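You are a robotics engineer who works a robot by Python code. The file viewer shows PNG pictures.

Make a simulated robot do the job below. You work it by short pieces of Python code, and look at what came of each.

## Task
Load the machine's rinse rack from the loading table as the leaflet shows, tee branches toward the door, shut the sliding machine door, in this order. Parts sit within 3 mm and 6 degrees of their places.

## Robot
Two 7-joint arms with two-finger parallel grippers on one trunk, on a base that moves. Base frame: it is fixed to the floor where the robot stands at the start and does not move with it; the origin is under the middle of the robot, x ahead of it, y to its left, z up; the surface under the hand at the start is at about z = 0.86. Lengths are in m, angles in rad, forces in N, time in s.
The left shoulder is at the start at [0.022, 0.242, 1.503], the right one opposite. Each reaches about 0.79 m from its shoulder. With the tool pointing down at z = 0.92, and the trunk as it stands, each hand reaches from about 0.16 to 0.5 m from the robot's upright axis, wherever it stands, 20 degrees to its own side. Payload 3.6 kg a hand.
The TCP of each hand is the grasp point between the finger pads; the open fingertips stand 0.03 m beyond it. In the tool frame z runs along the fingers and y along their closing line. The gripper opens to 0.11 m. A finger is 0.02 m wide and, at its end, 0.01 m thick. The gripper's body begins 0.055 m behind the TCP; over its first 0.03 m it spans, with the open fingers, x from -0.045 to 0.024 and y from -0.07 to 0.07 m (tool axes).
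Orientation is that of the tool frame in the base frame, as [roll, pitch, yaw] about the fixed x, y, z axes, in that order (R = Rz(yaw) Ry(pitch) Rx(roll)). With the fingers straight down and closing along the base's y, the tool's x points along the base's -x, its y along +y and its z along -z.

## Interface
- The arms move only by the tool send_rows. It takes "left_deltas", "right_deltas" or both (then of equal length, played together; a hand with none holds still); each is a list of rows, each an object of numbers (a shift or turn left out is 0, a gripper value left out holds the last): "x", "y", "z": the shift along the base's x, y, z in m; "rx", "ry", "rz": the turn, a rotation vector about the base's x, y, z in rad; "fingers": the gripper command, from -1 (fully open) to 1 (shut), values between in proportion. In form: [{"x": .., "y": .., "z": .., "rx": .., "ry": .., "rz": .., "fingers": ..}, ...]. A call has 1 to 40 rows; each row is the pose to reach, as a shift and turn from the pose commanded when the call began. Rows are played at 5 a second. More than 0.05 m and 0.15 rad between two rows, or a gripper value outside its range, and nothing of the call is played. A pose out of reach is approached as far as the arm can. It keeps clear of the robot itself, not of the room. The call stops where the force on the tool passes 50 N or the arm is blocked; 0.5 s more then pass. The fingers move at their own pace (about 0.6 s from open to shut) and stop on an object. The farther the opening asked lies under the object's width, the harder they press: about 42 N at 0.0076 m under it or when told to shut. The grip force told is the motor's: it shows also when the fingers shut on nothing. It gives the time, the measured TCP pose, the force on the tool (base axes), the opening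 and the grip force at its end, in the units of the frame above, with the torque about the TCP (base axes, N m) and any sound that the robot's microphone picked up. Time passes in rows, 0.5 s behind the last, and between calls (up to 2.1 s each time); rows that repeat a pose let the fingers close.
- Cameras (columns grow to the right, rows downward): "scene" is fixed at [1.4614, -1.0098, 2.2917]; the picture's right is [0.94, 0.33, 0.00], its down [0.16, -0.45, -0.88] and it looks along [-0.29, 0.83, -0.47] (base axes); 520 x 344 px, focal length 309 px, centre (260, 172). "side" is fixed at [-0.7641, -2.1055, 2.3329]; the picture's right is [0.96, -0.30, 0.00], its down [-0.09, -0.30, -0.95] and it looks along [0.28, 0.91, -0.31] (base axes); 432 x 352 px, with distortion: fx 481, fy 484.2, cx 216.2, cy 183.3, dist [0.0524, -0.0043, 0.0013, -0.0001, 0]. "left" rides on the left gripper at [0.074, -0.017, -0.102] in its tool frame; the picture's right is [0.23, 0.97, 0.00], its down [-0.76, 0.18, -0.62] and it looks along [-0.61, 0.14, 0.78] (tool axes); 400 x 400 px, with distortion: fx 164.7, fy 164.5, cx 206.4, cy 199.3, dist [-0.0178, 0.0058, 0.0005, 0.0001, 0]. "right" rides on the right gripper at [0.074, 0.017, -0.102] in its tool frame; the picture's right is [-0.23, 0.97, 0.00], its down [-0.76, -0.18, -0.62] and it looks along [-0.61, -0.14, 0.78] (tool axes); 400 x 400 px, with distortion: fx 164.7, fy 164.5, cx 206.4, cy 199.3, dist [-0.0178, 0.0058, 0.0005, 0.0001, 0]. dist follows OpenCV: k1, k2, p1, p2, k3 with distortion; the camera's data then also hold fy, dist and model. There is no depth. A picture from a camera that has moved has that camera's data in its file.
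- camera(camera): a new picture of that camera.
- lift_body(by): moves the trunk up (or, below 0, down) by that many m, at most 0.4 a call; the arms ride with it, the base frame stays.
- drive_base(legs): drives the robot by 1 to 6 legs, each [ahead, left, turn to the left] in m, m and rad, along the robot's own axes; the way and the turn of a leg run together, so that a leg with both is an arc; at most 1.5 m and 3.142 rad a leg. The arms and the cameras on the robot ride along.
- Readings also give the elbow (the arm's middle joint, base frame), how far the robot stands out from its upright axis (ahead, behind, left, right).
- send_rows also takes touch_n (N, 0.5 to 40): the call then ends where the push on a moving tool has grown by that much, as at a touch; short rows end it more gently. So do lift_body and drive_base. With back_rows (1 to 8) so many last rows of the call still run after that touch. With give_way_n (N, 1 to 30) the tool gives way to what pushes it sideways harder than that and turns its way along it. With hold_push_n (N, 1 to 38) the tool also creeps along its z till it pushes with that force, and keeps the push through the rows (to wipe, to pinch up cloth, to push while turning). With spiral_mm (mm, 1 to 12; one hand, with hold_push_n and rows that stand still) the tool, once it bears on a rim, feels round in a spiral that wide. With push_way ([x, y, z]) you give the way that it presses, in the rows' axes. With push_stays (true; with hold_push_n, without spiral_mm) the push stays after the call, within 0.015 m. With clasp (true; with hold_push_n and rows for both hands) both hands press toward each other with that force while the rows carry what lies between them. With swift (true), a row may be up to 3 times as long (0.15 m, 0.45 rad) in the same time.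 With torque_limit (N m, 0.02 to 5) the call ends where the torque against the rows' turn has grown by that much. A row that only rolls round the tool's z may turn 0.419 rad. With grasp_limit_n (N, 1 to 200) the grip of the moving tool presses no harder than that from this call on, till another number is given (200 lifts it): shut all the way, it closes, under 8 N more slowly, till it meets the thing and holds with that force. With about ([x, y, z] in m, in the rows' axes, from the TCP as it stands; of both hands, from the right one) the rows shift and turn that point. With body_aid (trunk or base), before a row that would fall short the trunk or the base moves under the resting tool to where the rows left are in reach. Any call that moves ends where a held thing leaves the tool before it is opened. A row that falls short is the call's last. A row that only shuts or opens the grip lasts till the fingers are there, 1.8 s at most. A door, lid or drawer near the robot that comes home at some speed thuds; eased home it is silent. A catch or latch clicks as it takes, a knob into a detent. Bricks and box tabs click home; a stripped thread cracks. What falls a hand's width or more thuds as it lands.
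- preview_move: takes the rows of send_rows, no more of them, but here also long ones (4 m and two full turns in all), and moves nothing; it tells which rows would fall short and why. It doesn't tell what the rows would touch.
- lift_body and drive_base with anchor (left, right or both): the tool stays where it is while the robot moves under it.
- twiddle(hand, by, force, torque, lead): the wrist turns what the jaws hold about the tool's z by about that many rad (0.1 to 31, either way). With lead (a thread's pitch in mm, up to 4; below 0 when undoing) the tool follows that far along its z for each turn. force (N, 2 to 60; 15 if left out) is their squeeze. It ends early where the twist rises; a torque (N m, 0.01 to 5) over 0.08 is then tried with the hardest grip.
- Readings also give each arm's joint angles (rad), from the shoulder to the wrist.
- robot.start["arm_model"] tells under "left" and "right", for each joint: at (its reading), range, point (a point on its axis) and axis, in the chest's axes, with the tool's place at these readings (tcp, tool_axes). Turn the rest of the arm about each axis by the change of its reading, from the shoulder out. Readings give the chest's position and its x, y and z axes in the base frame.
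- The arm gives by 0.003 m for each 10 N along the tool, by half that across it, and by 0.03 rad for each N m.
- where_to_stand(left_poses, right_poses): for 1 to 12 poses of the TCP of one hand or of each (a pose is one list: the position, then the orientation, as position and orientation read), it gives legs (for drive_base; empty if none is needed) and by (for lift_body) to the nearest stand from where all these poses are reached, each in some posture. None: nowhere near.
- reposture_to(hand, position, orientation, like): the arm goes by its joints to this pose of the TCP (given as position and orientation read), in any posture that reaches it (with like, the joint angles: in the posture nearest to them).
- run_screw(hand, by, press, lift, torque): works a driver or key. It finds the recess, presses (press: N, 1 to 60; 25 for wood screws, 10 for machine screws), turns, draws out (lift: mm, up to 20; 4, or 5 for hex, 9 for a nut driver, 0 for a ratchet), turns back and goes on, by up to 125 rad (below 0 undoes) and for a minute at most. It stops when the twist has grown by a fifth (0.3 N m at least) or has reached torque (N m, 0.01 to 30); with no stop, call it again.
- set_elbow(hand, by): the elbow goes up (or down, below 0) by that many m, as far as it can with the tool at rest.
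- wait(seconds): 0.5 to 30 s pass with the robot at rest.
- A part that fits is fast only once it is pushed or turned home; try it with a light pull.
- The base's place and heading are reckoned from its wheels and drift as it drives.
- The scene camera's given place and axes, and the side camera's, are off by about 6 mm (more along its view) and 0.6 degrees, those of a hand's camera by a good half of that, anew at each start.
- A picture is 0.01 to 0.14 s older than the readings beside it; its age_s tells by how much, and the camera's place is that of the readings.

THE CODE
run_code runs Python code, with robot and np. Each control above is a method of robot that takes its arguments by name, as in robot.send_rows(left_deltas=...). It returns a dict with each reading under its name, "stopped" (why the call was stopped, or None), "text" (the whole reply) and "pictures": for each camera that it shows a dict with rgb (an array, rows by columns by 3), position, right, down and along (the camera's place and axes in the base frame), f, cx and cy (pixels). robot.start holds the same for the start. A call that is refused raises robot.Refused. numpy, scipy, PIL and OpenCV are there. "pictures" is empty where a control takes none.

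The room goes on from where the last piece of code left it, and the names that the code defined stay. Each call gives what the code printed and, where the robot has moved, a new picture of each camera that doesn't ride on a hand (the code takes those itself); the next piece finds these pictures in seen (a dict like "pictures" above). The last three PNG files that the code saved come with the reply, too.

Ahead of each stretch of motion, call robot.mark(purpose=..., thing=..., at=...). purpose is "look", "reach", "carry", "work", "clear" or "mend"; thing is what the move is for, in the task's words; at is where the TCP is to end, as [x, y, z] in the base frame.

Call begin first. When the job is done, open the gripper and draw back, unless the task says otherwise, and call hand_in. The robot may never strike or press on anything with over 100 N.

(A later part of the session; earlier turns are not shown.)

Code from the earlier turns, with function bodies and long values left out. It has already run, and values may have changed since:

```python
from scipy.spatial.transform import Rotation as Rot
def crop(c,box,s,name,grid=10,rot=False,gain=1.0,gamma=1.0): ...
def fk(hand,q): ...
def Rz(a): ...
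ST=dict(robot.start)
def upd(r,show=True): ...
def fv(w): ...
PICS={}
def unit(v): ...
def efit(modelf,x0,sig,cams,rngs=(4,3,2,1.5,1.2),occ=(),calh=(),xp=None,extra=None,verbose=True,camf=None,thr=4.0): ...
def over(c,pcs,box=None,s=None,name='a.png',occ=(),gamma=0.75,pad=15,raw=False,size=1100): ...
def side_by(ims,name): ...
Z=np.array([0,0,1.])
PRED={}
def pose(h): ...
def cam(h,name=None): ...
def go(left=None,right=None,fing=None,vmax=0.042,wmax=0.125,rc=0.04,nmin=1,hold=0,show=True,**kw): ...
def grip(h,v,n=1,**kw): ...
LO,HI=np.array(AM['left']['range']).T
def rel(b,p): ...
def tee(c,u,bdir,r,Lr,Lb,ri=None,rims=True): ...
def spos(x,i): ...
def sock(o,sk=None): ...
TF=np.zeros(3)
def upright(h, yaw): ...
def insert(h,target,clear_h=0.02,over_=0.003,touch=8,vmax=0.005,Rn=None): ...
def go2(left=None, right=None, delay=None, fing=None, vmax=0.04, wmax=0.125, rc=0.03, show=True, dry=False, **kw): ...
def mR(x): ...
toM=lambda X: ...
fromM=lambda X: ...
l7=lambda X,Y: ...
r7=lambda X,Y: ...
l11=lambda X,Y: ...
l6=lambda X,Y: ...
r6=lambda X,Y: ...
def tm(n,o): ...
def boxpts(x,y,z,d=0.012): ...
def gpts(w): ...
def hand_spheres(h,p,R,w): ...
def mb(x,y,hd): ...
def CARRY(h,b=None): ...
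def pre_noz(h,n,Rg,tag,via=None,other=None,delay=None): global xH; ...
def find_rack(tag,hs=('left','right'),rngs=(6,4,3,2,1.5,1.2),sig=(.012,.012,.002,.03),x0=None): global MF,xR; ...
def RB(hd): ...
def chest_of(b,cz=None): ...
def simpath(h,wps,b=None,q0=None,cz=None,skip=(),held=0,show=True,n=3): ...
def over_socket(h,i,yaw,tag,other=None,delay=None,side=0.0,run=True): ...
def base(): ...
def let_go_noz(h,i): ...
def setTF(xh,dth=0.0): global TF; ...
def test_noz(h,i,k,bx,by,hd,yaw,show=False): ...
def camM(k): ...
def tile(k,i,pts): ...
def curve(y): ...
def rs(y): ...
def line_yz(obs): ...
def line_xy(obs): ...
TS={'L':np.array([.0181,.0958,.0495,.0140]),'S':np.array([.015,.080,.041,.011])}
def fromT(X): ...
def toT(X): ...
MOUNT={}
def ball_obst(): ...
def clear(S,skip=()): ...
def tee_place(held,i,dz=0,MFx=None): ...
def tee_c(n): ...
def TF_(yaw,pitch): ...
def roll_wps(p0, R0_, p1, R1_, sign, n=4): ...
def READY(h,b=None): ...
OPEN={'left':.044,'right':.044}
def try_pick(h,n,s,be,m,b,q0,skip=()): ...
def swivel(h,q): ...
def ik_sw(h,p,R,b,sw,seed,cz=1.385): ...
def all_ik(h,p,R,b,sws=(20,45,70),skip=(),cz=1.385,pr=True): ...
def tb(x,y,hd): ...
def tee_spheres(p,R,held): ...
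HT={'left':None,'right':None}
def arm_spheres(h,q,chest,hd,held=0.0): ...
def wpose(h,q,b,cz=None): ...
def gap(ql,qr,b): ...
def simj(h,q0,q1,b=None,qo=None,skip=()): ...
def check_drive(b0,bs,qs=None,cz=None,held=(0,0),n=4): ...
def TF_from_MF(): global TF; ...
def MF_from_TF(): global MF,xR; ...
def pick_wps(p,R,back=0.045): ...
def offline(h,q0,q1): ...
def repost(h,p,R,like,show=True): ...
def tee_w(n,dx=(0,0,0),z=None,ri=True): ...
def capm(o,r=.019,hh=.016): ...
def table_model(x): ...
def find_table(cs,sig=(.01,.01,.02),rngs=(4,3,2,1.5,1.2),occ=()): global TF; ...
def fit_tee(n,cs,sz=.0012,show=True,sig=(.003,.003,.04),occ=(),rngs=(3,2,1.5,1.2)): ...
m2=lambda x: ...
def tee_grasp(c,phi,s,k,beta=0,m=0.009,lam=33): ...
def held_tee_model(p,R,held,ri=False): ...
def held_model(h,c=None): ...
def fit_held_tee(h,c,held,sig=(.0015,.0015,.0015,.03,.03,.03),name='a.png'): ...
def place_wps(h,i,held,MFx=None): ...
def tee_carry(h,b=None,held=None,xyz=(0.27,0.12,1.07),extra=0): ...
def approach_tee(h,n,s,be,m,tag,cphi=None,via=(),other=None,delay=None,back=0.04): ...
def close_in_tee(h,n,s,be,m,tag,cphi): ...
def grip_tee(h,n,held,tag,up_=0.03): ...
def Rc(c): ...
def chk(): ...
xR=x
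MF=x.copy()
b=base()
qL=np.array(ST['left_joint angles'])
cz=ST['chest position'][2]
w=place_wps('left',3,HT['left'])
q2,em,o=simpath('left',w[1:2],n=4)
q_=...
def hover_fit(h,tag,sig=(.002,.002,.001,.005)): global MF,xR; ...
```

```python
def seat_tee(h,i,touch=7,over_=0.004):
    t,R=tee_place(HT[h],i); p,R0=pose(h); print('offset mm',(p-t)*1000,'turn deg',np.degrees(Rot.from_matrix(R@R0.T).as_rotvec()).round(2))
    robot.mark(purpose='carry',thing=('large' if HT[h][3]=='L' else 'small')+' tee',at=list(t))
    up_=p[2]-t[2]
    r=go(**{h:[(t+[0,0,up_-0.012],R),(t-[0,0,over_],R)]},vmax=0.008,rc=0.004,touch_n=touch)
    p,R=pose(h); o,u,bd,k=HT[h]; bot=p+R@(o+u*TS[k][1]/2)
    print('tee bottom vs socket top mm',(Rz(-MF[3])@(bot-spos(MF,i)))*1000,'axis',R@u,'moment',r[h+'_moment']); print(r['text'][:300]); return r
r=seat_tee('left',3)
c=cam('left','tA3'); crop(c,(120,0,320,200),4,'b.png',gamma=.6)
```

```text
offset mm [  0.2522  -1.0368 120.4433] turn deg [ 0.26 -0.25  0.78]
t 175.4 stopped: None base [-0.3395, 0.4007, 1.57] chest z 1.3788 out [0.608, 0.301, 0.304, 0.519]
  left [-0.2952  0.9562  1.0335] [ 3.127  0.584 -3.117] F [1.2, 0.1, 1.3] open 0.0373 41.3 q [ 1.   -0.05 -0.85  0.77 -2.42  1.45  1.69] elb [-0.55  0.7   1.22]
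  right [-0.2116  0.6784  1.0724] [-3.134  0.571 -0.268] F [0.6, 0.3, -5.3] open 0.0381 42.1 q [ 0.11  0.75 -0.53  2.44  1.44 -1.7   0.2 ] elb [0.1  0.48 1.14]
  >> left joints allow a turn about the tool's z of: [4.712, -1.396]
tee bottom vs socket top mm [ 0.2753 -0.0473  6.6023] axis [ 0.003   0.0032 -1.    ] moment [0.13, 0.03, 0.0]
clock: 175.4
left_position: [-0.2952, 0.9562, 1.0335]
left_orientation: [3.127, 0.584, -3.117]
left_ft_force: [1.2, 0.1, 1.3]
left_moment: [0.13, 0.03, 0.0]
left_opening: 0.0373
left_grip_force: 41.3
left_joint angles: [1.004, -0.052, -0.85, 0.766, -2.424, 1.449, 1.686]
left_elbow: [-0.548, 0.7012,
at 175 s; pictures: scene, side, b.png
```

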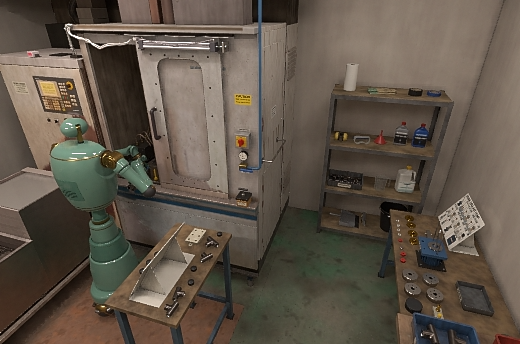

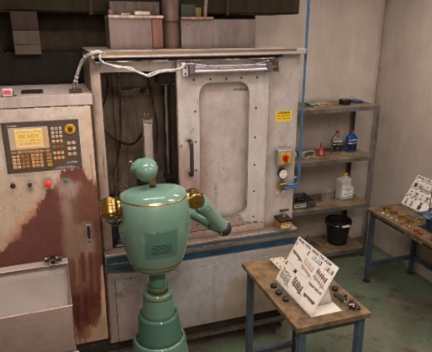

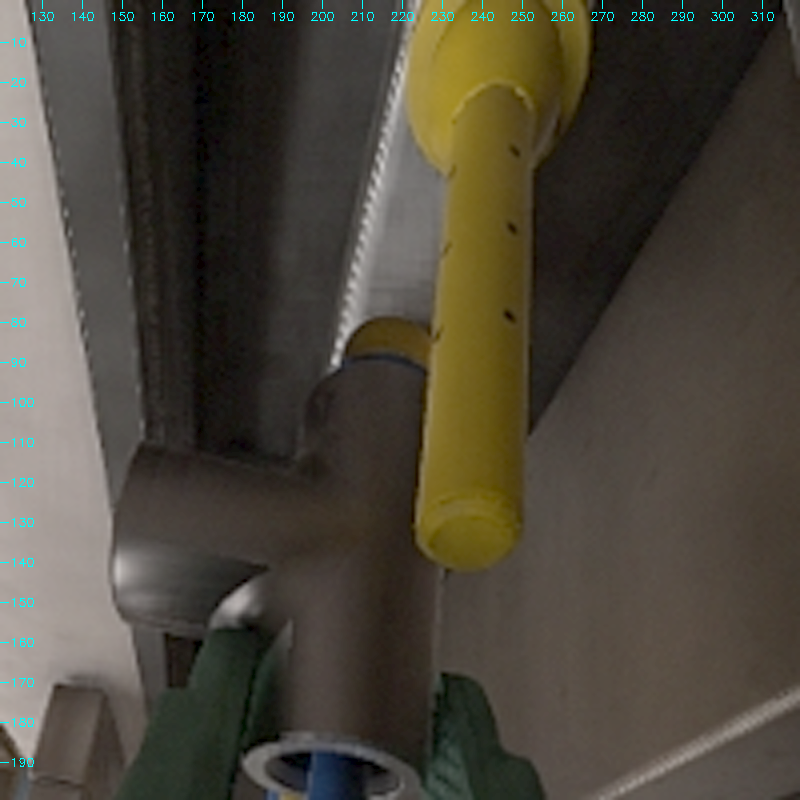

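```python
robot.mark(purpose='clear',thing='large tee',at=list(fromM([0.0,-0.27,0.17])))
r=grip('left',fv(0.051)); OPEN['left']=r['left_opening']
c=cam('left','tA4'); p,R=pose('left'); o,u,bd,k=HT['left']
MOUNT[3]='L'; HT['left']=None
def mtee(x,i,k,dz=0.0075,yaw=0,ri=False):
    r_,Lr,Lb,ri_=TS[k]; return tee(spos(x,i)+[0,0,dz+Lr/2],-Z,Rz(x[3]+yaw)@np.array([0,-1.,0]),r_,Lr,Lb,ri=ri_ if ri else None)
def check_tee(i,k,cs,name='a.png',dz=0.0075):
    # pose of a mounted tee against the rack frame: shift (3), tilt (2), turn (1)
    r_,Lr,Lb,ri_=TS[k]; Rm=Rz(MF[3])
    def mm(x):
        Q=Rm@Rot.from_rotvec([x[3],x[4],0]).as_matrix()@Rz(x[5]); b_=spos(MF,i)+Rm@np.array([x[0],x[1],dz+x[2]])
        return tee(b_+Q@Z*Lr/2,-Q@Z,Q@np.array([0,-1.,0]),r_,Lr,Lb,ri=ri_)
    x,sd=efit(mm,np.zeros(6),(.002,.002,.002,.03,.03,.08),cs,rngs=(3,2,1.5,1.2))
    print('tee',i,'shift mm',(x[:3]*1000).round(1),'tilt,turn deg',np.degrees(x[3:]).round(1),'sd',(sd[:3]*1000).round(1),np.degrees(sd[3:]).round(1))
    side_by([over(c_,mm(x),name=None,size=700,gamma=.6) for c_ in cs],name); return x
check_tee(3,'L',[c])
wl=[(p+[0,0,.06],R),(fromM([0.17,-0.13,0.19]),R),(fromM([0.09,-0.24,0.19]),R),(fromM([-0.01,-0.28,0.17]),R)]
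simpath('left',wl,n=5)
w=place_wps('right',0,HT['right']); wr=[(fromM([0.19,-0.21,0.21]),w[0][1]),(fromM([0.05,-0.12,0.232]),w[0][1]),(w[1][0]+Rz(MF[3])@[0.005,-0.06,0.002],w[0][1])]
simpath('right',wr,n=5)
for dl in(6,9,12): go2(left=wl,right=wr,delay={'right':dl},dry=True,vmax=0.036)
```

```text
t 176.4 stopped: None base [-0.3395, 0.4006, 1.57] chest z 1.3788 out [0.609, 0.301, 0.304, 0.519]
  left [-0.2951  0.9551  1.0362] [ 3.132  0.582 -3.114] F [0.7, -0.3, 0.1] open 0.051 0.1 q [ 1.01 -0.05 -0.85  0.76 -2.42  1.45  1.69] elb [-0.55  0.7   1.22]
  right [-0.2117  0.6783  1.0723] [-3.134  0.571 -0.268] F [0.6, 0.0, -5.1] open 0.0381 42.4 q [ 0.11  0.75 -0.53  2.44  1.44 -1.7   0.2 ] elb [0.1  0.48 1.14]
  >> left joints allow a turn about the tool's z of: [4.712, -1.396]
fit n,med px [(123, 0.3)]
tee 3 shift mm [-0.5 -0.1 -1.9] tilt,turn deg [0.3 0.4 1.8] sd [0.4 0.2 0.2] [0.2 0.3 0.6]
left q [ 0.29  0.95 -0.61  2.43 -2.38  1.58  2.19] err 0.0 lim 0.08 elb [-0.83  0.51  1.19] [(0.01, 'fing', 'tee4', 0.06), (0.012, 'fore', 'jambL', 0.18), (0.021, 'body', 'hose', 0.06), (0.021, 'fing', 'blk3', 0.06), (0.022, 'fore', 'cab', 0.24)]
right q [ 0.94 -0.11 -0.8   1.36  1.38 -1.8   0.24] err 0.0 lim 0.09 elb [-0.15  0.69  1.2 ] [(0.042, 'heldtee', 'noz1', 1.0), (0.043, 'heldtee', 'jambL', 1.0), (0.068, 'heldtee', 'wallL', 1.0), (0.076, 'heldtee', 'sill', 0.14), (0.083, 'heldtee', 'blk1', 1.0)]
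18 rows; arm gap (np.float64(0.034), 11) every row is in reach
21 rows; arm gap (np.float64(0.07), 16) every row is in reach
24 rows; arm gap (np.float64(0.07), 19) every row is in reach
at 176 s; pictures: scene, side, a.png
```

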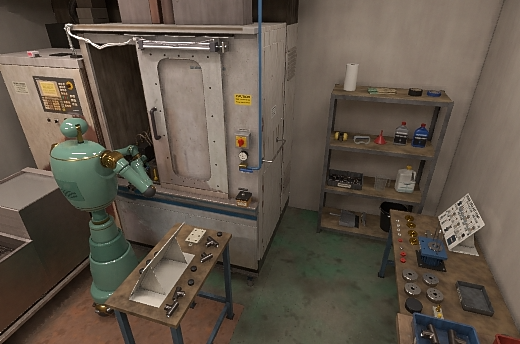

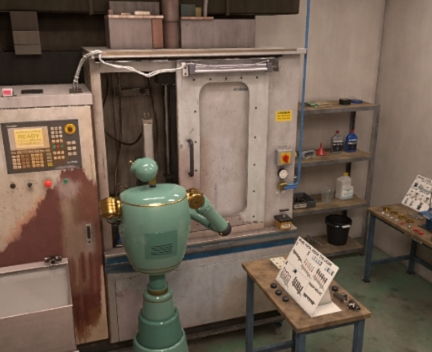

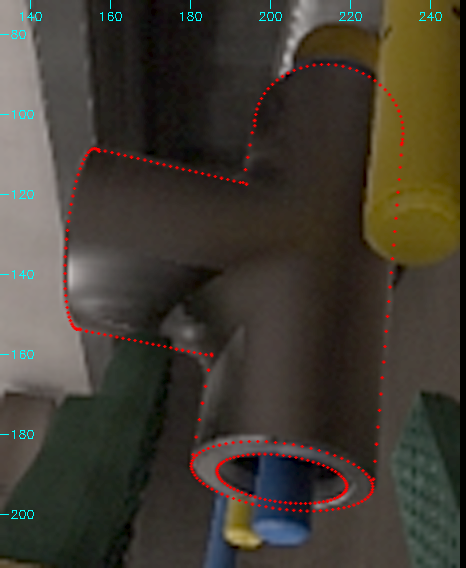

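```python
wl=[(p+[0.008,0,.066],R),(fromM([0.19,-0.13,0.19]),R),(fromM([0.10,-0.24,0.19]),R),(fromM([0.0,-0.285,0.17]),R)]
simpath('left',wl,n=4)
robot.mark(purpose='carry',thing='large tee',at=list(w[-1][0]))
go2(left=wl,right=wr,delay={'right':10},vmax=0.036,rc=0.025)
hover_fit('right','tA5',sig=(.004,.004,.001,.01))
w=place_wps('right',0,HT['right']); simpath('right',w[1:],n=6)
```

```text
left q [ 0.31  0.92 -0.65  2.45 -2.42  1.59  2.23] err 0.0 lim 0.06 elb [-0.82  0.51  1.19] [(0.009, 'fing', 'tee4', 0.06), (0.019, 'fore', 'jambL', 0.17), (0.021, 'fing', 'blk3', 0.06), (0.022, 'body', 'hose', 0.06)]
t 181.8 stopped: None base [-0.3395, 0.4006, 1.57] chest z 1.3785 out [0.538, 0.301, 0.56, 0.301]
  left [-0.4813  0.6693  1.0921] [ 3.134  0.582 -3.112] F [-0.9, -0.5, -0.3] open 0.051 0.0 q [ 0.35  0.96 -0.73  2.44 -2.4   1.51  2.26] elb [-0.83  0.52  1.2 ]
  right [-0.4619  0.8892  1.1557] [-3.136  0.586 -0.268] F [-1.7, -0.3, -4.4] open 0.0381 42.2 q [ 0.95 -0.1  -0.82  1.35  1.38 -1.77  0.23] elb [-0.15  0.69  1.21]
  >> left joints allow a turn about the tool's z of: [6.109, -1.222] | right joints allow a turn about the tool's z of: [2.793, -3.142]
swivel 34 [(0.042, 'jambL', 'heldtee'), (0.067, 'wallL', 'heldtee'), (0.081, 'blk1', 'heldtee'), (0.084, 'hose', 'heldtee')]
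fit n,med px [(169, 0.24)]
in hand shift mm [-1.0622  0.0101  1.3574] turn deg [0.47 0.04 0.5 ] sd [0.21 0.28 0.27]
fit n,med px [(210, 0.27)]
[-0.4857  0.9558  0.9275  0.009 ] [-2.4719  1.5519  1.2804 -2.8612] [0.2014 0.2491 0.4128 2.9683]
right q [ 0.99 -0.25 -0.78  0.67  1.24 -1.3  -0.38] err 0.0 lim 0.15 elb [-0.2   0.69  1.22] [(-0.024, 'heldtee', 'noz1', 0.5), (0.006, 'body', 'hose', 1.0), (0.009, 'fing', 'blk1', 0.88), (0.037, 'heldtee', 'sill', 1.0), (0.041, 'heldtee', 'jambL', 0.12)]
at 182 s; pictures: scene, side, a.png, b.png
```

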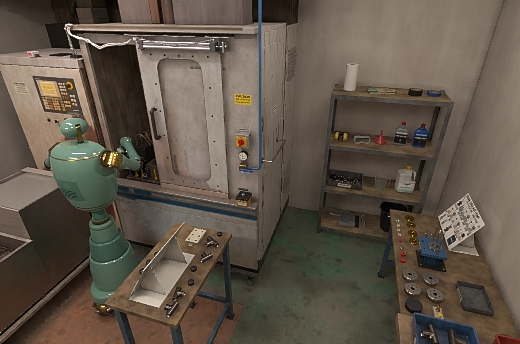

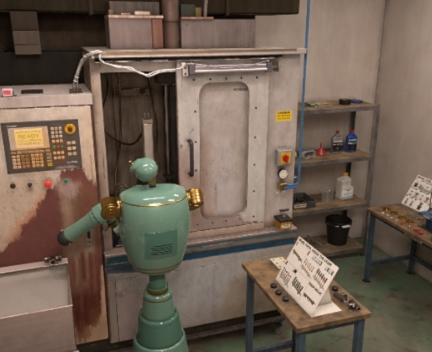

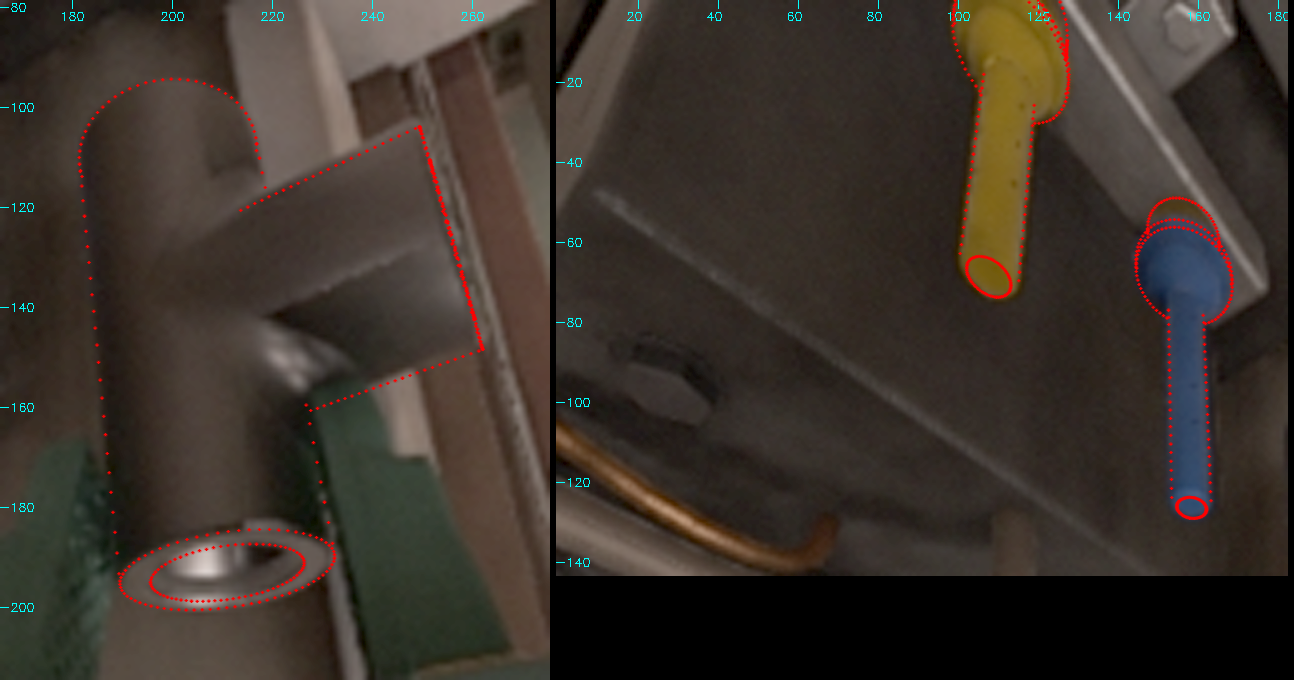

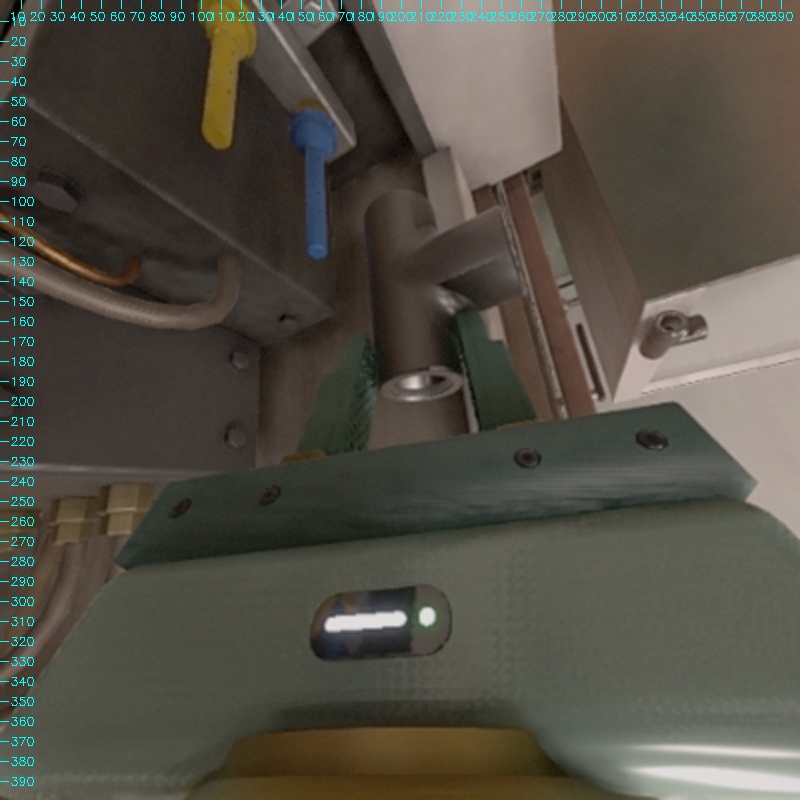

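```python
go2(right=w[1:2],vmax=0.025)
hover_fit('right','tA6')
t,R=tee_place(HT['right'],0); p,_=pose('right'); print((p-t)*1000)
if np.linalg.norm((p-t)[:2])<0.004:
    r=seat_tee('right',0)
    c=cam('right','tA7'); crop(c,(60,40,300,280),3.5,'b.png',gamma=.6)
```

```text
t 183.2 stopped: None base [-0.3395, 0.4006, 1.57] chest z 1.3785 out [0.599, 0.301, 0.56, 0.304]
  left [-0.4813  0.6694  1.0922] [ 3.132  0.582 -3.112] F [0.1, -0.6, -0.4] open 0.051 0.1 q [ 0.35  0.96 -0.73  2.44 -2.4   1.51  2.26] elb [-0.83  0.52  1.2 ]
  right [-0.4683  0.9497  1.1534] [-3.136  0.583 -0.259] F [-0.4, 0.3, -5.5] open 0.0381 42.5 q [ 1.09 -0.2  -0.75  0.96  1.37 -1.64 -0.04] elb [-0.18  0.71  1.25]
  >> right joints allow a turn about the tool's z of: [3.142, -2.967]
swivel 33 [(0.028, 'blk1', 'heldtee'), (0.031, 'hose', 'heldtee'), (0.045, 'jambL', 'heldtee'), (0.063, 'wallL', 'heldtee')]
fit n,med px [(158, 0.31)]
in hand shift mm [ 0.9823  0.9377 -1.0878] turn deg [-0.67  0.29 -0.59] sd [0.25 0.36 0.25]
fit n,med px [(119, 0.41)]
[-0.4865  0.9571  0.9276  0.0103] [-0.785   1.2499  0.0933  1.3461] [0.3441 0.1998 0.8549 2.9376]
[  1.266   -2.1973 119.5179]
offset mm [  1.266   -2.1973 119.5179] turn deg [ 0.12  0.42 -0.78]
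t 189.2 stopped: stopped in row 18 (right hand): the force on the tool changed by as much as was asked; the commanded pose now lies on the row's line, as far along as the tool got base [-0.3395, 0.4007, 1.57] chest z 1.3784 out [0.601, 0.301, 0.56, 0.307]
  left [-0.4807  0.6705  1.0945] [ 3.132  0.582 -3.112] F [-0.3, 0.5, 0.0] open 0.051 0.0 q [ 0.36  0.96 -0.72  2.44 -2.39  1.51  2.27] elb [-0.83  0.52  1.2 ]
  right [-0.4693  0.9527  1.0335] [ 3.139  0.589 -0.272] F [0.4, -2.7, -5.1] open 0.0381 41.9 q [ 1.   -0.27 -0.78  0.63  1.23 -1.27 -0.4 ] elb [-0.2   0.69  1.23]
  >> right joints allow a turn about the tool's z of: [3.491, -2.618] | stopped in row 18 (right hand): the force on the tool changed by as much as was asked; the commanded pose now lies on the row's line, as far along as the tool got
tee bottom vs socket top mm [ 0.1903 -1.0279  6.476 ] axis [ 0.001  -0.0074 -1.    ] moment [0.15, -0.02, -0.08]
clock: 189.2
left_position: [-0.4807, 0.6705, 1.0945]
left_orientation: [3.132, 0.582, -3.112]
left_ft_force: [-0.3, 0.5, 0.0]
left_moment: [0.0, 0.01, -0.02]
left_opening: 0.051
left_grip_force: 0.0
left_joint angles: [0.358, 0.962, -0.724, 2.438, -2.391, 1.513, 2.267]
left_elbow: [-0.8296, 0.5158,
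at 189 s; pictures: scene, side, a.png, b.png
```

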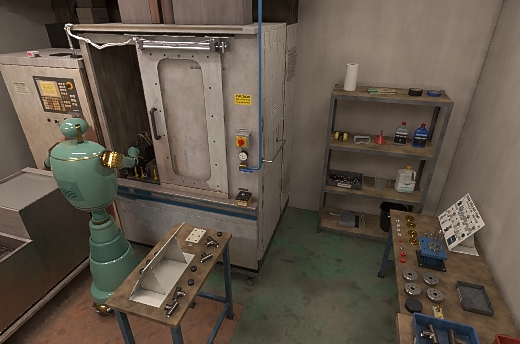

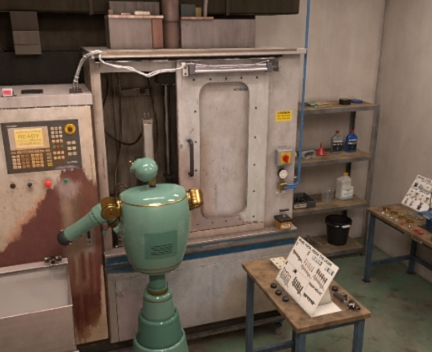

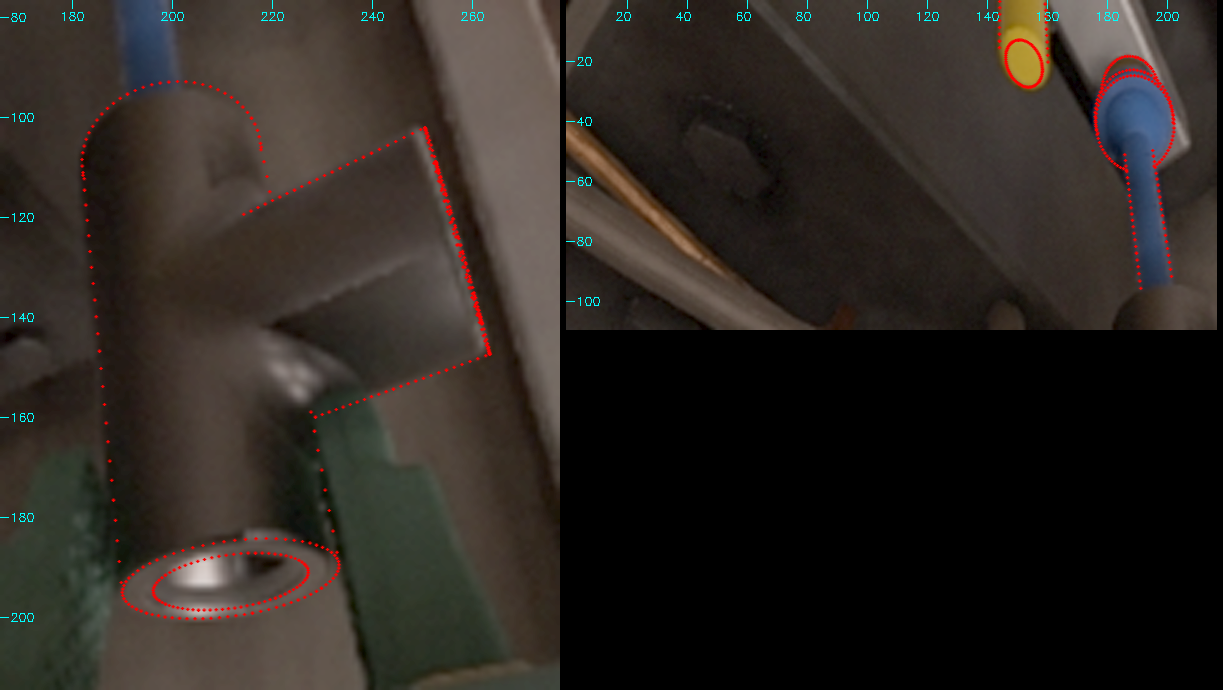

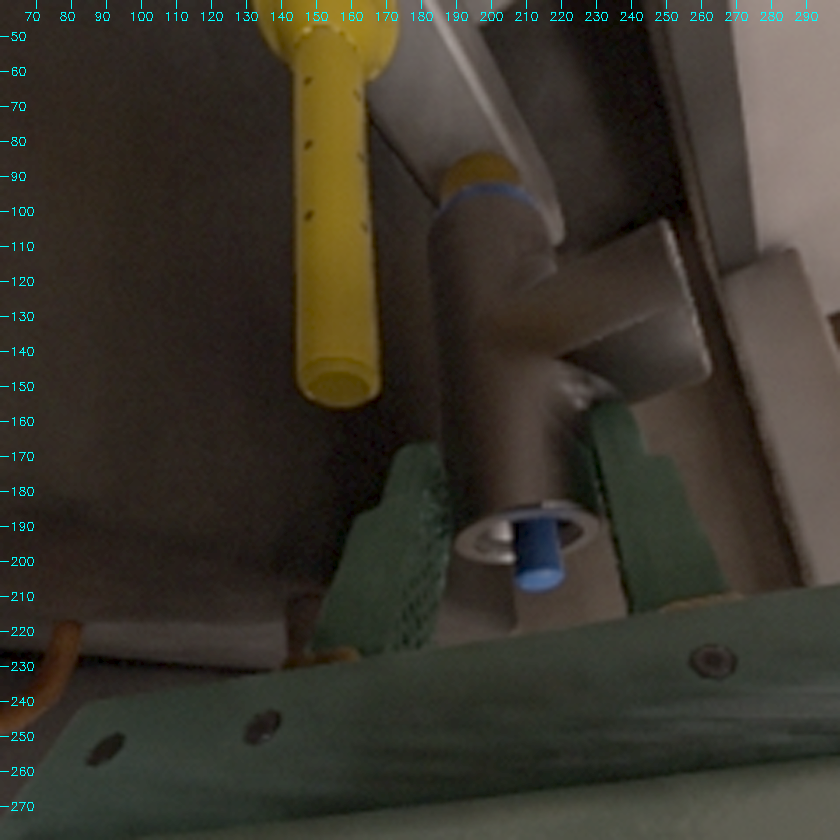

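```python
p,R=pose('right')
r=go(right=[(p+[0,-0.0008,-0.0025],R)],vmax=0.0013,hold=1)
p,R=pose('right'); o,u,bd,k=HT['right']; print((Rz(-MF[3])@(p+R@(o+u*TS[k][1]/2)-spos(MF,0)))*1000,r['right_moment'])
c=cam('right','tA8'); side_by([crop(PICS['tA7'],(160,70,280,220),5,None,gamma=.6),crop(c,(160,70,280,220),5,None,gamma=.6)],'a.png')
```

```text
t 190.5 stopped: None base [-0.3395, 0.4007, 1.57] chest z 1.3785 out [0.601, 0.301, 0.56, 0.307]
  left [-0.4806  0.6708  1.0945] [ 3.134  0.582 -3.112] F [0.9, -0.3, -0.1] open 0.051 0.0 q [ 0.36  0.96 -0.72  2.44 -2.39  1.51  2.27] elb [-0.83  0.52  1.2 ]
  right [-0.4695  0.9525  1.0332] [ 3.139  0.589 -0.271] F [0.5, 0.4, -4.7] open 0.0381 42.0 q [ 1.   -0.26 -0.78  0.63  1.23 -1.27 -0.4 ] elb [-0.2   0.69  1.22]
  >> right joints allow a turn about the tool's z of: [3.491, -2.618]
[ 0.1321 -1.4816  5.054 ] [0.01, -0.07, 0.02]
at 191 s; pictures: scene, side, a.png
```

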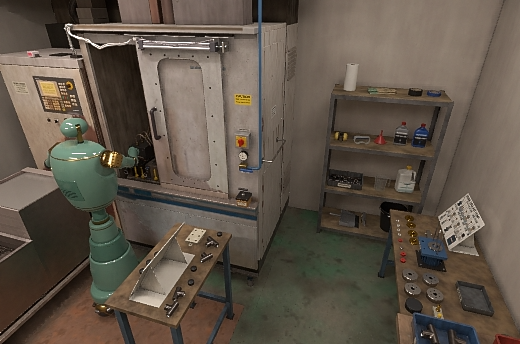

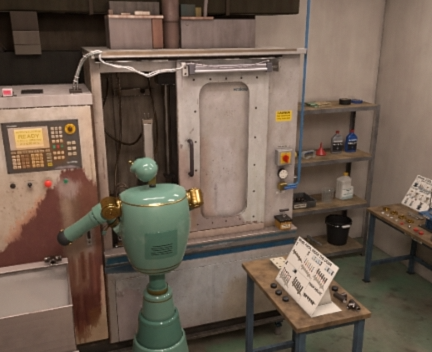

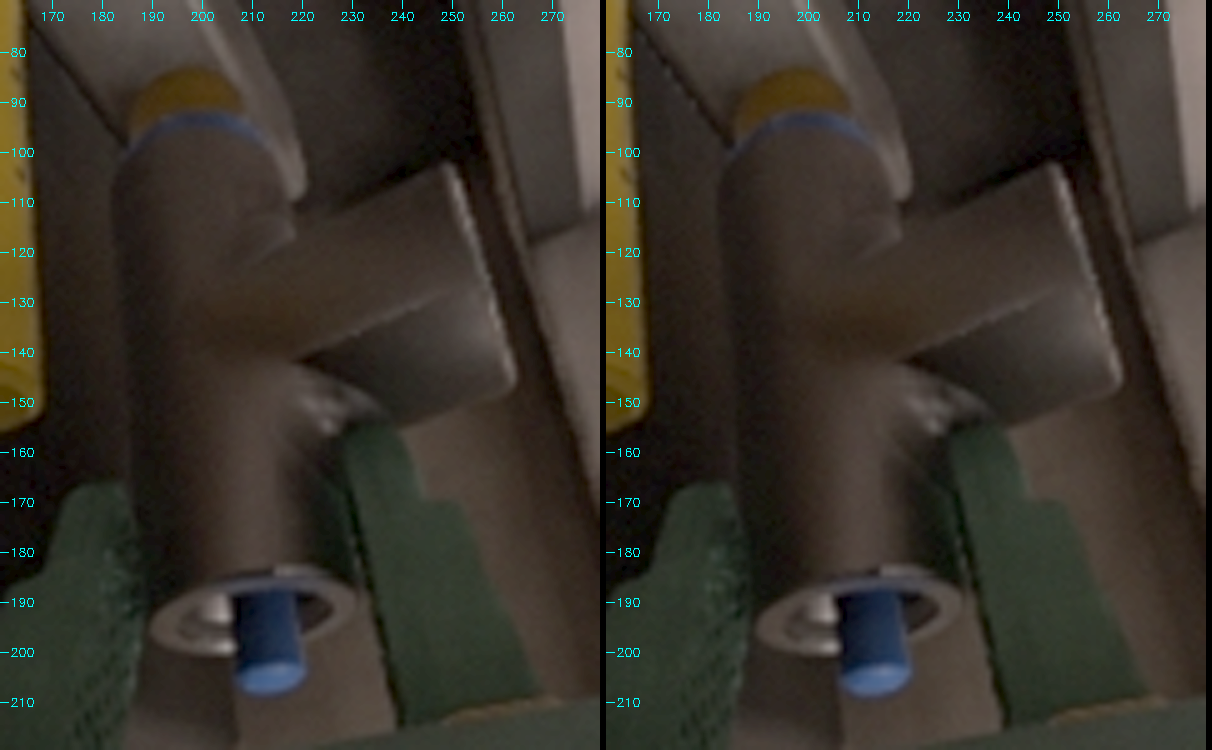

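```python
p,R=pose('right')
r=go(right=[(p+[0,0,-0.005],R)],vmax=0.0012,touch_n=7)
p,R=pose('right'); o,u,bd,k=HT['right']; print((Rz(-MF[3])@(p+R@(o+u*TS[k][1]/2)-spos(MF,0)))*1000,r['right_moment'])
c=cam('right','tA9'); side_by([crop(PICS['tA8'],(160,70,280,220),5,None,gamma=.6),crop(c,(160,70,280,220),5,None,gamma=.6)],'a.png')
```

```text
t 192.1 stopped: stopped in row 5 (right hand): the force on the tool changed by as much as was asked; the commanded pose now lies on the row's line, as far along as the tool got base [-0.3395, 0.4006, 1.57] chest z 1.3784 out [0.601, 0.301, 0.56, 0.307]
  left [-0.481   0.6712  1.0958] [ 3.134  0.582 -3.112] F [1.3, 0.1, 0.1] open 0.051 0.0 q [ 0.36  0.96 -0.72  2.44 -2.39  1.52  2.27] elb [-0.83  0.52  1.2 ]
  right [-0.4696  0.9528  1.0338] [ 3.135  0.595 -0.273] F [1.2, -0.6, -4.5] open 0.0381 42.3 q [ 0.99 -0.26 -0.77  0.63  1.23 -1.27 -0.4 ] elb [-0.2   0.69  1.22]
  >> right joints allow a turn about the tool's z of: [3.491, -2.618] | stopped in row 5 (right hand): the force on the tool changed by as much as was asked; the commanded pose now lies on the row's line, as far along as the tool got
[-0.6815 -0.8477  6.8642] [-0.1, -0.16, -0.01]
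at 192 s; pictures: scene, side, a.png
```

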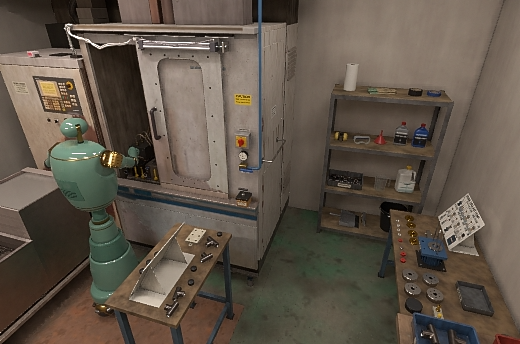

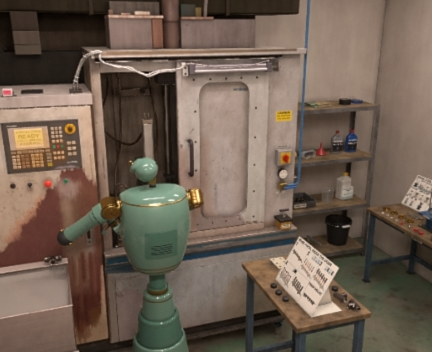

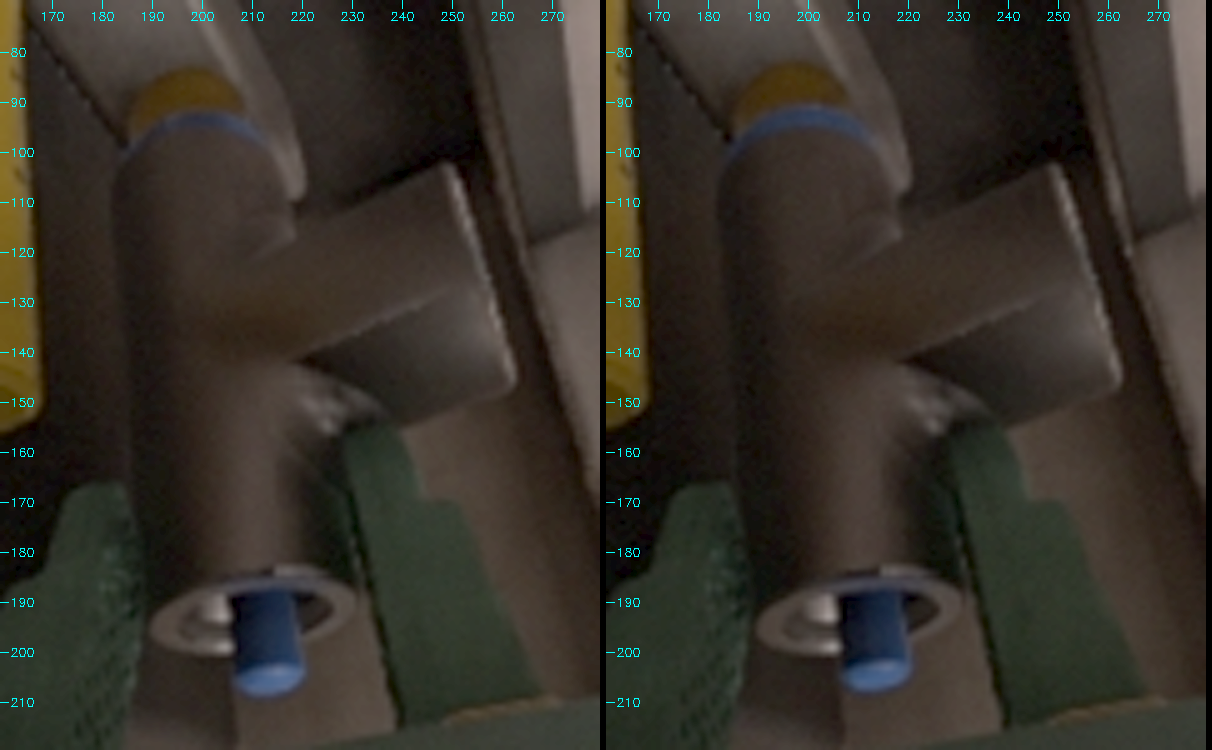

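```python
robot.mark(purpose='clear',thing='large tee',at=list(fromM([0.25,-0.28,0.17])))
r=grip('right',fv(0.045)); OPEN['right']=r['right_opening']
c=cam('right','tA10'); MOUNT[0]='L'; HT['right']=None
check_tee(0,'L',[c]); crop(c,(160,70,280,220),5,'b.png',gamma=.6)
```

```text
t 193.1 stopped: None base [-0.3395, 0.4007, 1.57] chest z 1.3785 out [0.601, 0.301, 0.56, 0.307]
  left [-0.4809  0.6713  1.0958] [ 3.132  0.582 -3.112] F [-0.4, 0.4, 0.3] open 0.051 0.0 q [ 0.36  0.96 -0.72  2.44 -2.39  1.52  2.27] elb [-0.83  0.52  1.2 ]
  right [-0.468   0.9527  1.0338] [ 3.135  0.595 -0.273] F [1.1, 0.8, -0.1] open 0.0451 0.1 q [ 0.99 -0.26 -0.77  0.64  1.23 -1.27 -0.39] elb [-0.2   0.69  1.22]
  >> right joints allow a turn about the tool's z of: [3.491, -2.618]
fit n,med px [(159, 0.25)]
tee 0 shift mm [1.  0.4 1.4] tilt,turn deg [1.  2.2 0.5] sd [0.4 0.2 0.3] [0.2 0.3 0.2]
at 193 s; pictures: scene, side, a.png, b.png
```

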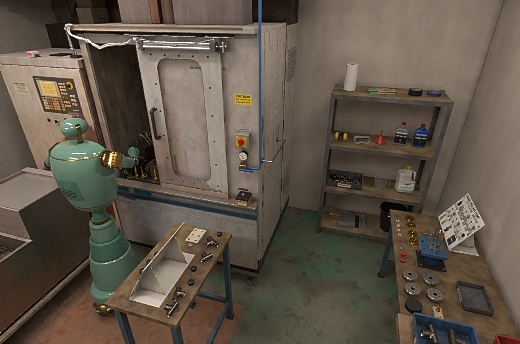

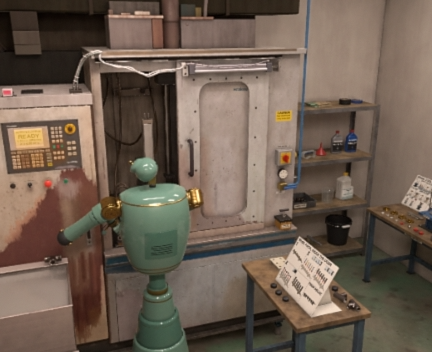

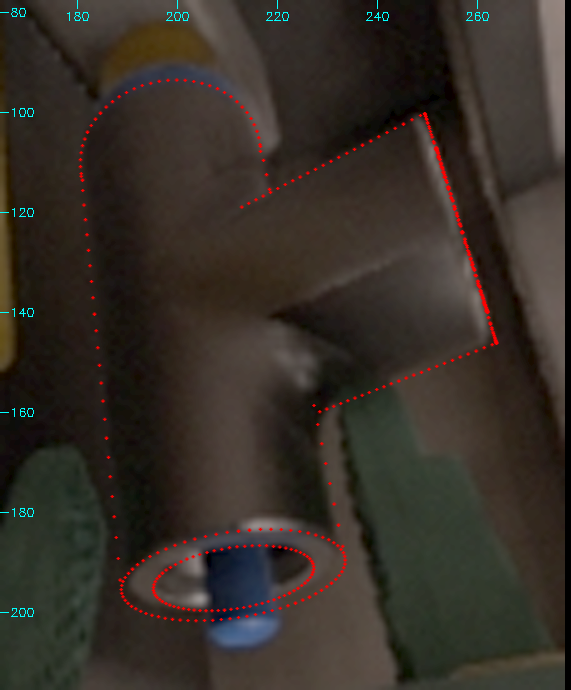

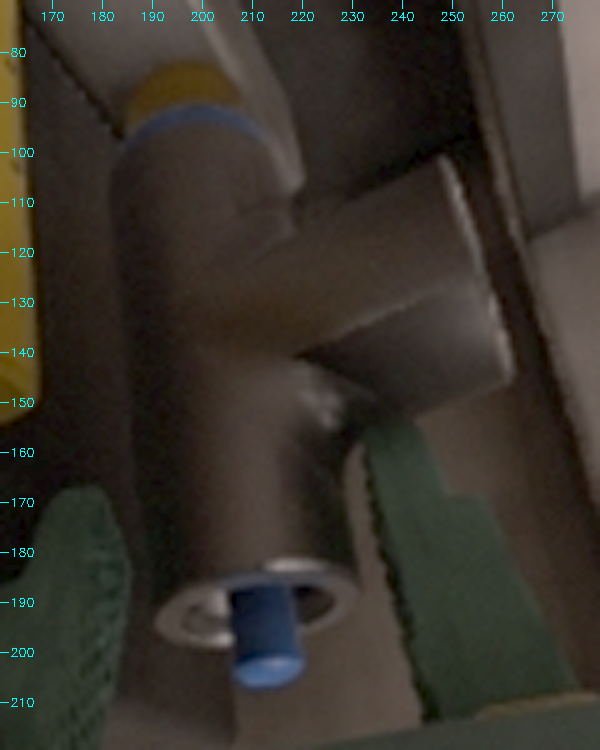

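```python
TF_from_MF(); print(TF)
bB=tb(.66,-.62,95); cz=ST['chest position'][2]
c6,ph6,k6=tee_c('T6'); c5,ph5,k5=tee_c('T5')
p6,R6,h6=tee_grasp(c6,ph6,-1,'S',0,.009); p5,R5,h5=tee_grasp(c5,ph5,1,'S',15,.007)
print('T6',toT(p6),R6[:,2],'T5',toT(p5),R5[:,2])
print('left'); o6=all_ik('left',p6,R6,bB,sws=(20,40,60,80),skip=('T6',),cz=cz)
print('right'); o5=all_ik('right',p5,R5,bB,sws=(20,40,60,80),skip=('T5','T6'),cz=cz)
```

```text
[-0.0172 -0.0159 -0.0157]
T6 [ 0.656  -0.1744  0.8878] [ 0.0132  0.8386 -0.5446] T5 [ 0.6365 -0.0768  0.8892] [-0.3274  0.7849 -0.5261]
left
   sw 20 [ 0.31 -0.04 -1.04  1.17 -0.5  -1.03 -1.5 ] lim 0.36 [(0.033, 'leg4', 'fing'), (0.069, 'T5', 'fing')]
   sw 20 [ 0.31 -0.04 -1.04  1.17  2.09  1.03  1.09] lim 0.36 [(0.033, 'leg4', 'fing'), (0.069, 'T5', 'fing')]
   sw 40 [ 0.48  0.03 -1.33  1.17 -0.27 -1.18 -1.26] lim 0.43 [(0.033, 'leg4', 'fing'), (0.069, 'T5', 'fing')]
   sw 40 [ 0.48  0.03 -1.33  1.17  2.22  1.18  1.23] lim 0.43 [(0.033, 'leg4', 'fing'), (0.069, 'T5', 'fing')]
   sw 60 [ 0.66  0.04 -1.64  1.17 -0.04 -1.3  -1.02] lim 0.44 [(0.033, 'leg4', 'fing'), (0.069, 'T5', 'fing')]
   sw 60 [ 0.66  0.04 -1.64  1.17  2.37  1.3   1.39] lim 0.44 [(0.033, 'leg4', 'fing'), (0.069, 'T5', 'fing')]
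   sw 80 [ 0.84  0.   -1.94  1.17  0.18 -1.38 -0.78] lim 0.4 [(0.033, 'leg4', 'fing'), (0.069, 'T5', 'fing')]
   sw 80 [ 0.84  0.   -1.94  1.17  2.54  1.38  1.58] lim 0.32 [(0.033, 'leg4', 'fing'), (0.069, 'T5', 'fing')]
right
   sw 20 [ 0.41 -0.01 -0.7   0.98 -0.32 -0.43 -1.94] lim 0.39 [(0.035, 'gusA0', 'fing'), (0.038, 'leg4', 'body')]
   sw 20 [ 0.41 -0.01 -0.7   0.98  2.6   0.43  0.99] lim 0.26 [(0.035, 'gusA0', 'fing'), (0.038, 'leg4', 'body')]
   sw 40 [ 0.53  0.09 -1.02  0.98 -0.35 -0.52 -1.53] lim 0.5 [(0.035, 'gusA0', 'fing'), (0.038, 'leg4', 'body')]
   sw 40 [ 0.53  0.09 -1.02  0.98  2.53  0.52  1.35] lim 0.33 [(0.035, 'gusA0', 'fing'), (0.038, 'leg4', 'body')]
   sw 60 [ 0.68  0.15 -1.35  0.98 -0.3  -0.61 -1.18] lim 0.56 [(0.035, 'gusA0', 'fing'), (0.038, 'leg4', 'body')]
   sw 60 [ 0.68  0.15 -1.35  0.98  2.53  0.61  1.65] lim 0.34 [(0.035, 'gusA0', 'fing'), (0.038, 'leg4', 'body')]
   sw 80 [ 0.84  0.16 -1.68  0.98 -0.22 -0.69 -0.87] lim 0.56 [(0.035, 'gusA0', 'fing'), (0.038, 'leg4', 'body')]
   sw 80 [ 0.84  0.16 -1.68  0.98  2.56  0.69  1.92] lim 0.3 [(0.035, 'gusA0', 'fing'), (0.038, 'leg4', 'body')]
at 193 s; pictures: none, as the robot has not moved
```

```python
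q0=np.array(ST['left_joint angles']); rng=np.random.default_rng(0)
qpk=np.array([0.48,0.03,-1.33,1.17,-0.27,-1.18,-1.26])
def flipcost(q0,q1):
    P_=np.array([fk('left',q0+(q1-q0)*u)[0] for u in np.linspace(0,1,13)]); d=unit(P_[-1]-P_[0]); V=P_-P_[0]; t=np.clip(V@d,0,np.linalg.norm(P_[-1]-P_[0]))
    off=np.linalg.norm(V-np.outer(t,d),axis=1).max(); sink=min(P_[0,2],P_[-1,2])-P_[:,2].min(); return off,sink,P_
res=[]
for z_ in(0.97,1.05,1.12):
  for dx in(-0.12,-0.05,0.03):
    for dy in(-0.06,-0.14,-0.2):
      for frac in(0,0.4):
        pp=fromT(toT(p6)*[1,1,0]+[dx,dy,z_]); Rr=Rot.from_rotvec(Rz(TF[2])@np.array([1.,0,0])*-frac*0.8).as_matrix()@R6
        for sw in(25,50):
            q1,e,es=ik_sw('left',pp,Rr,bB,sw,qpk,cz)
            if e>0.01 or q1[5]>0: continue
            off,sink,P_=flipcost(q0,q1); res.append((round(off,3),round(sink,3),z_,dx,dy,frac,sw,q1.round(2)))
res.sort(key=lambda r:r[0])
for r_ in res[:8]: print(r_)
print(flipcost(q0,qpk)[:2])
```

```text
(np.float64(0.147), np.float64(0.0), 0.97, -0.12, -0.2, 0, 25, array([ 0.07,  0.62, -1.36,  2.16, -0.34, -1.61, -1.23]))
(np.float64(0.154), np.float64(0.0), 0.97, -0.12, -0.14, 0, 25, array([-0.01,  0.51, -1.07,  2.08, -0.32, -1.38, -1.52]))
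(np.float64(0.163), np.float64(0.0), 0.97, 0.03, -0.06, 0, 25, array([ 0.33,  0.04, -1.26,  1.59, -0.19, -1.53, -1.41]))
(np.float64(0.164), np.float64(0.0), 0.97, -0.12, -0.14, 0, 50, array([ 0.41,  0.6 , -1.53,  2.08, -0.09, -1.68, -1.08]))
(np.float64(0.167), np.float64(0.0), 1.12, 0.03, -0.14, 0, 25, array([ 0.4 ,  0.01, -1.37,  2.14,  0.25, -2.34, -1.23]))
(np.float64(0.168), np.float64(0.0), 0.97, 0.03, -0.14, 0, 25, array([ 0.3 ,  0.12, -1.46,  1.76, -0.14, -1.79, -1.19]))
(np.float64(0.169), np.float64(0.0), 1.12, 0.03, -0.06, 0, 25, array([ 0.45, -0.02, -1.17,  1.97,  0.18, -2.04, -1.49]))
(np.float64(0.17), np.float64(0.0), 0.97, -0.12, -0.06, 0, 50, array([ 0.4 ,  0.52, -1.29,  1.92, -0.06, -1.44, -1.33]))
(np.float64(0.14246919789815896), np.float64(0.0))
at 193 s; pictures: none, as the robot has not moved
```

```python
b=base(); p,R=pose('right')
Rr=Rz(b[2]-bB[2])@R5
wr=[(p+[0.004,-0.004,.066],R),(fromM([0.05,-0.10,0.19]),R)]
wr+=[(fromM([0.17,-0.2,0.19]),Rot.from_rotvec(Rot.from_matrix(Rr@R.T).as_rotvec()*0.35).as_matrix()@R),(rel(b,(0.33,-0.2,1.08)),Rr)]
print(Rot.from_matrix(Rr@R.T).as_rotvec())
qR,em,o=simpath('right',wr,n=6); go2(right=wr,dry=True,vmax=0.036,wmax=0.14)
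qs={'left':q0,'right':qR}
for st in([tb(-0.08,-0.62,92),bB],[tb(-0.02,-0.66,92),bB]):
    check_drive(b,st,qs,n=6)
```

```text
[ 1.3337 -1.1511  1.3186]
right q [ 0.72  1.18 -1.61  2.47 -0.04 -1.21 -0.98] err 0.0136 lim 0.04 elb [0.18 0.52 1.26] [(0.007, 'fing', 'blk1', 0.03), (0.008, 'fing', 'tee1', 0.03), (0.012, 'fing', 'hose', 0.03), (0.024, 'fing', 'noz1', 0.06), (0.054, 'fing', 'jambL', 0.09), (0.067, 'fing', 'door', 1.0)]
23 rows; arm gap (np.float64(0.069), 6) every row is in reach
drive [(0.067, 'R', 'fing', 'door', 0.0), (0.079, 'L', 'wrist', 'cab', 0.0), (0.095, 'B', 'base', 'sill', 0.0), (0.103, 'R', 'fing', 'leaf6', 1.5), (0.104, 'R', 'fing', 'sill', 0.0), (0.132, 'R', 'upper', 'gusA4', 0.64)]
drive [(0.067, 'R', 'fing', 'door', 0.0), (0.079, 'L', 'wrist', 'cab', 0.0), (0.095, 'B', 'base', 'sill', 0.0), (0.104, 'R', 'fing', 'sill', 0.0), (0.114, 'R', 'upper', 'leaf8', 0.64), (0.123, 'R', 'upper', 'gusA4', 0.57)]
at 193 s; pictures: scene, side
```

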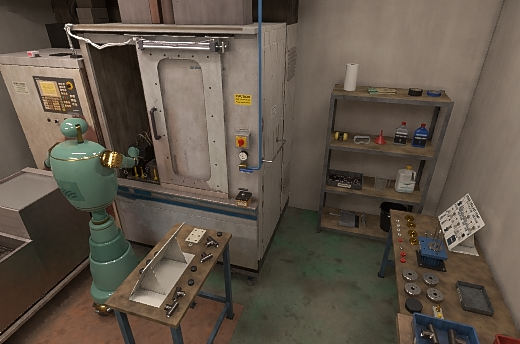

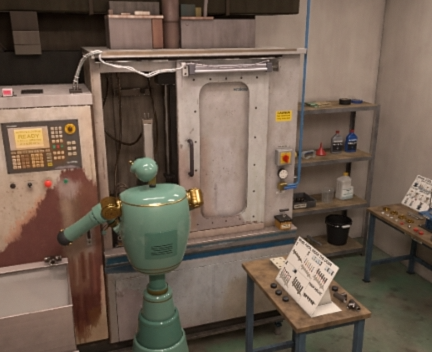

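```python
wr[-1]=(rel(b,(0.375,-0.18,1.05)),Rr)
qR,em,o=simpath('right',wr,n=8); st=[tb(-0.08,-0.63,92),bB]
check_drive(b,st,{'left':q0,'right':qR},n=5)
assert em<0.003
robot.mark(purpose='clear',thing='large tee',at=list(wr[-1][0]))
go2(right=wr,vmax=0.036,wmax=0.14,rc=0.02)
check_drive(base(),st,{h:ST[h+'_joint angles'] for h in('left','right')},n=5)
```

```text
right q [ 0.66  1.04 -1.47  2.3   0.01 -1.15 -1.08] err 0.0001 lim 0.14 elb [0.15 0.54 1.23] [(0.007, 'fing', 'blk1', 0.03), (0.008, 'fing', 'tee1', 0.03), (0.012, 'fing', 'hose', 0.03), (0.024, 'fing', 'noz1', 0.06), (0.054, 'fing', 'door', 1.0), (0.054, 'fing', 'jambL', 0.09), (0.078, 'fing', 'sill', 1.0), (0.094, 'fing', 'noz2', 0.21)]
drive [(0.054, 'R', 'fing', 'door', 0.0), (0.068, 'R', 'fing', 'leaf5', 1.5), (0.078, 'R', 'fing', 'sill', 0.0), (0.079, 'L', 'wrist', 'cab', 0.0), (0.095, 'B', 'base', 'sill', 0.0)]
t 198.3 stopped: None base [-0.3395, 0.4006, 1.57] chest z 1.3787 out [0.415, 0.301, 0.56, 0.559]
  left [-0.4805  0.6709  1.096 ] [ 3.132  0.582 -3.112] F [0.3, 0.3, -0.1] open 0.051 0.0 q [ 0.36  0.96 -0.72  2.44 -2.39  1.52  2.27] elb [-0.83  0.52  1.2 ]
  right [-0.1626  0.7818  1.0509] [-2.679 -0.943  1.346] F [-0.1, 0.6, 0.9] open 0.0453 0.1 q [ 0.68  1.04 -1.5   2.29 -0.01 -1.14 -1.06] elb [0.15 0.55 1.23]
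  >> right joints allow a turn about the tool's z of: [5.236, -2.618]
drive [(0.053, 'R', 'fing', 'door', 0.0), (0.068, 'R', 'fing', 'leaf5', 1.5), (0.077, 'R', 'fing', 'sill', 0.0), (0.079, 'L', 'wrist', 'cab', 0.0), (0.094, 'B', 'base', 'sill', 0.0)]
at 198 s; pictures: scene, side
```

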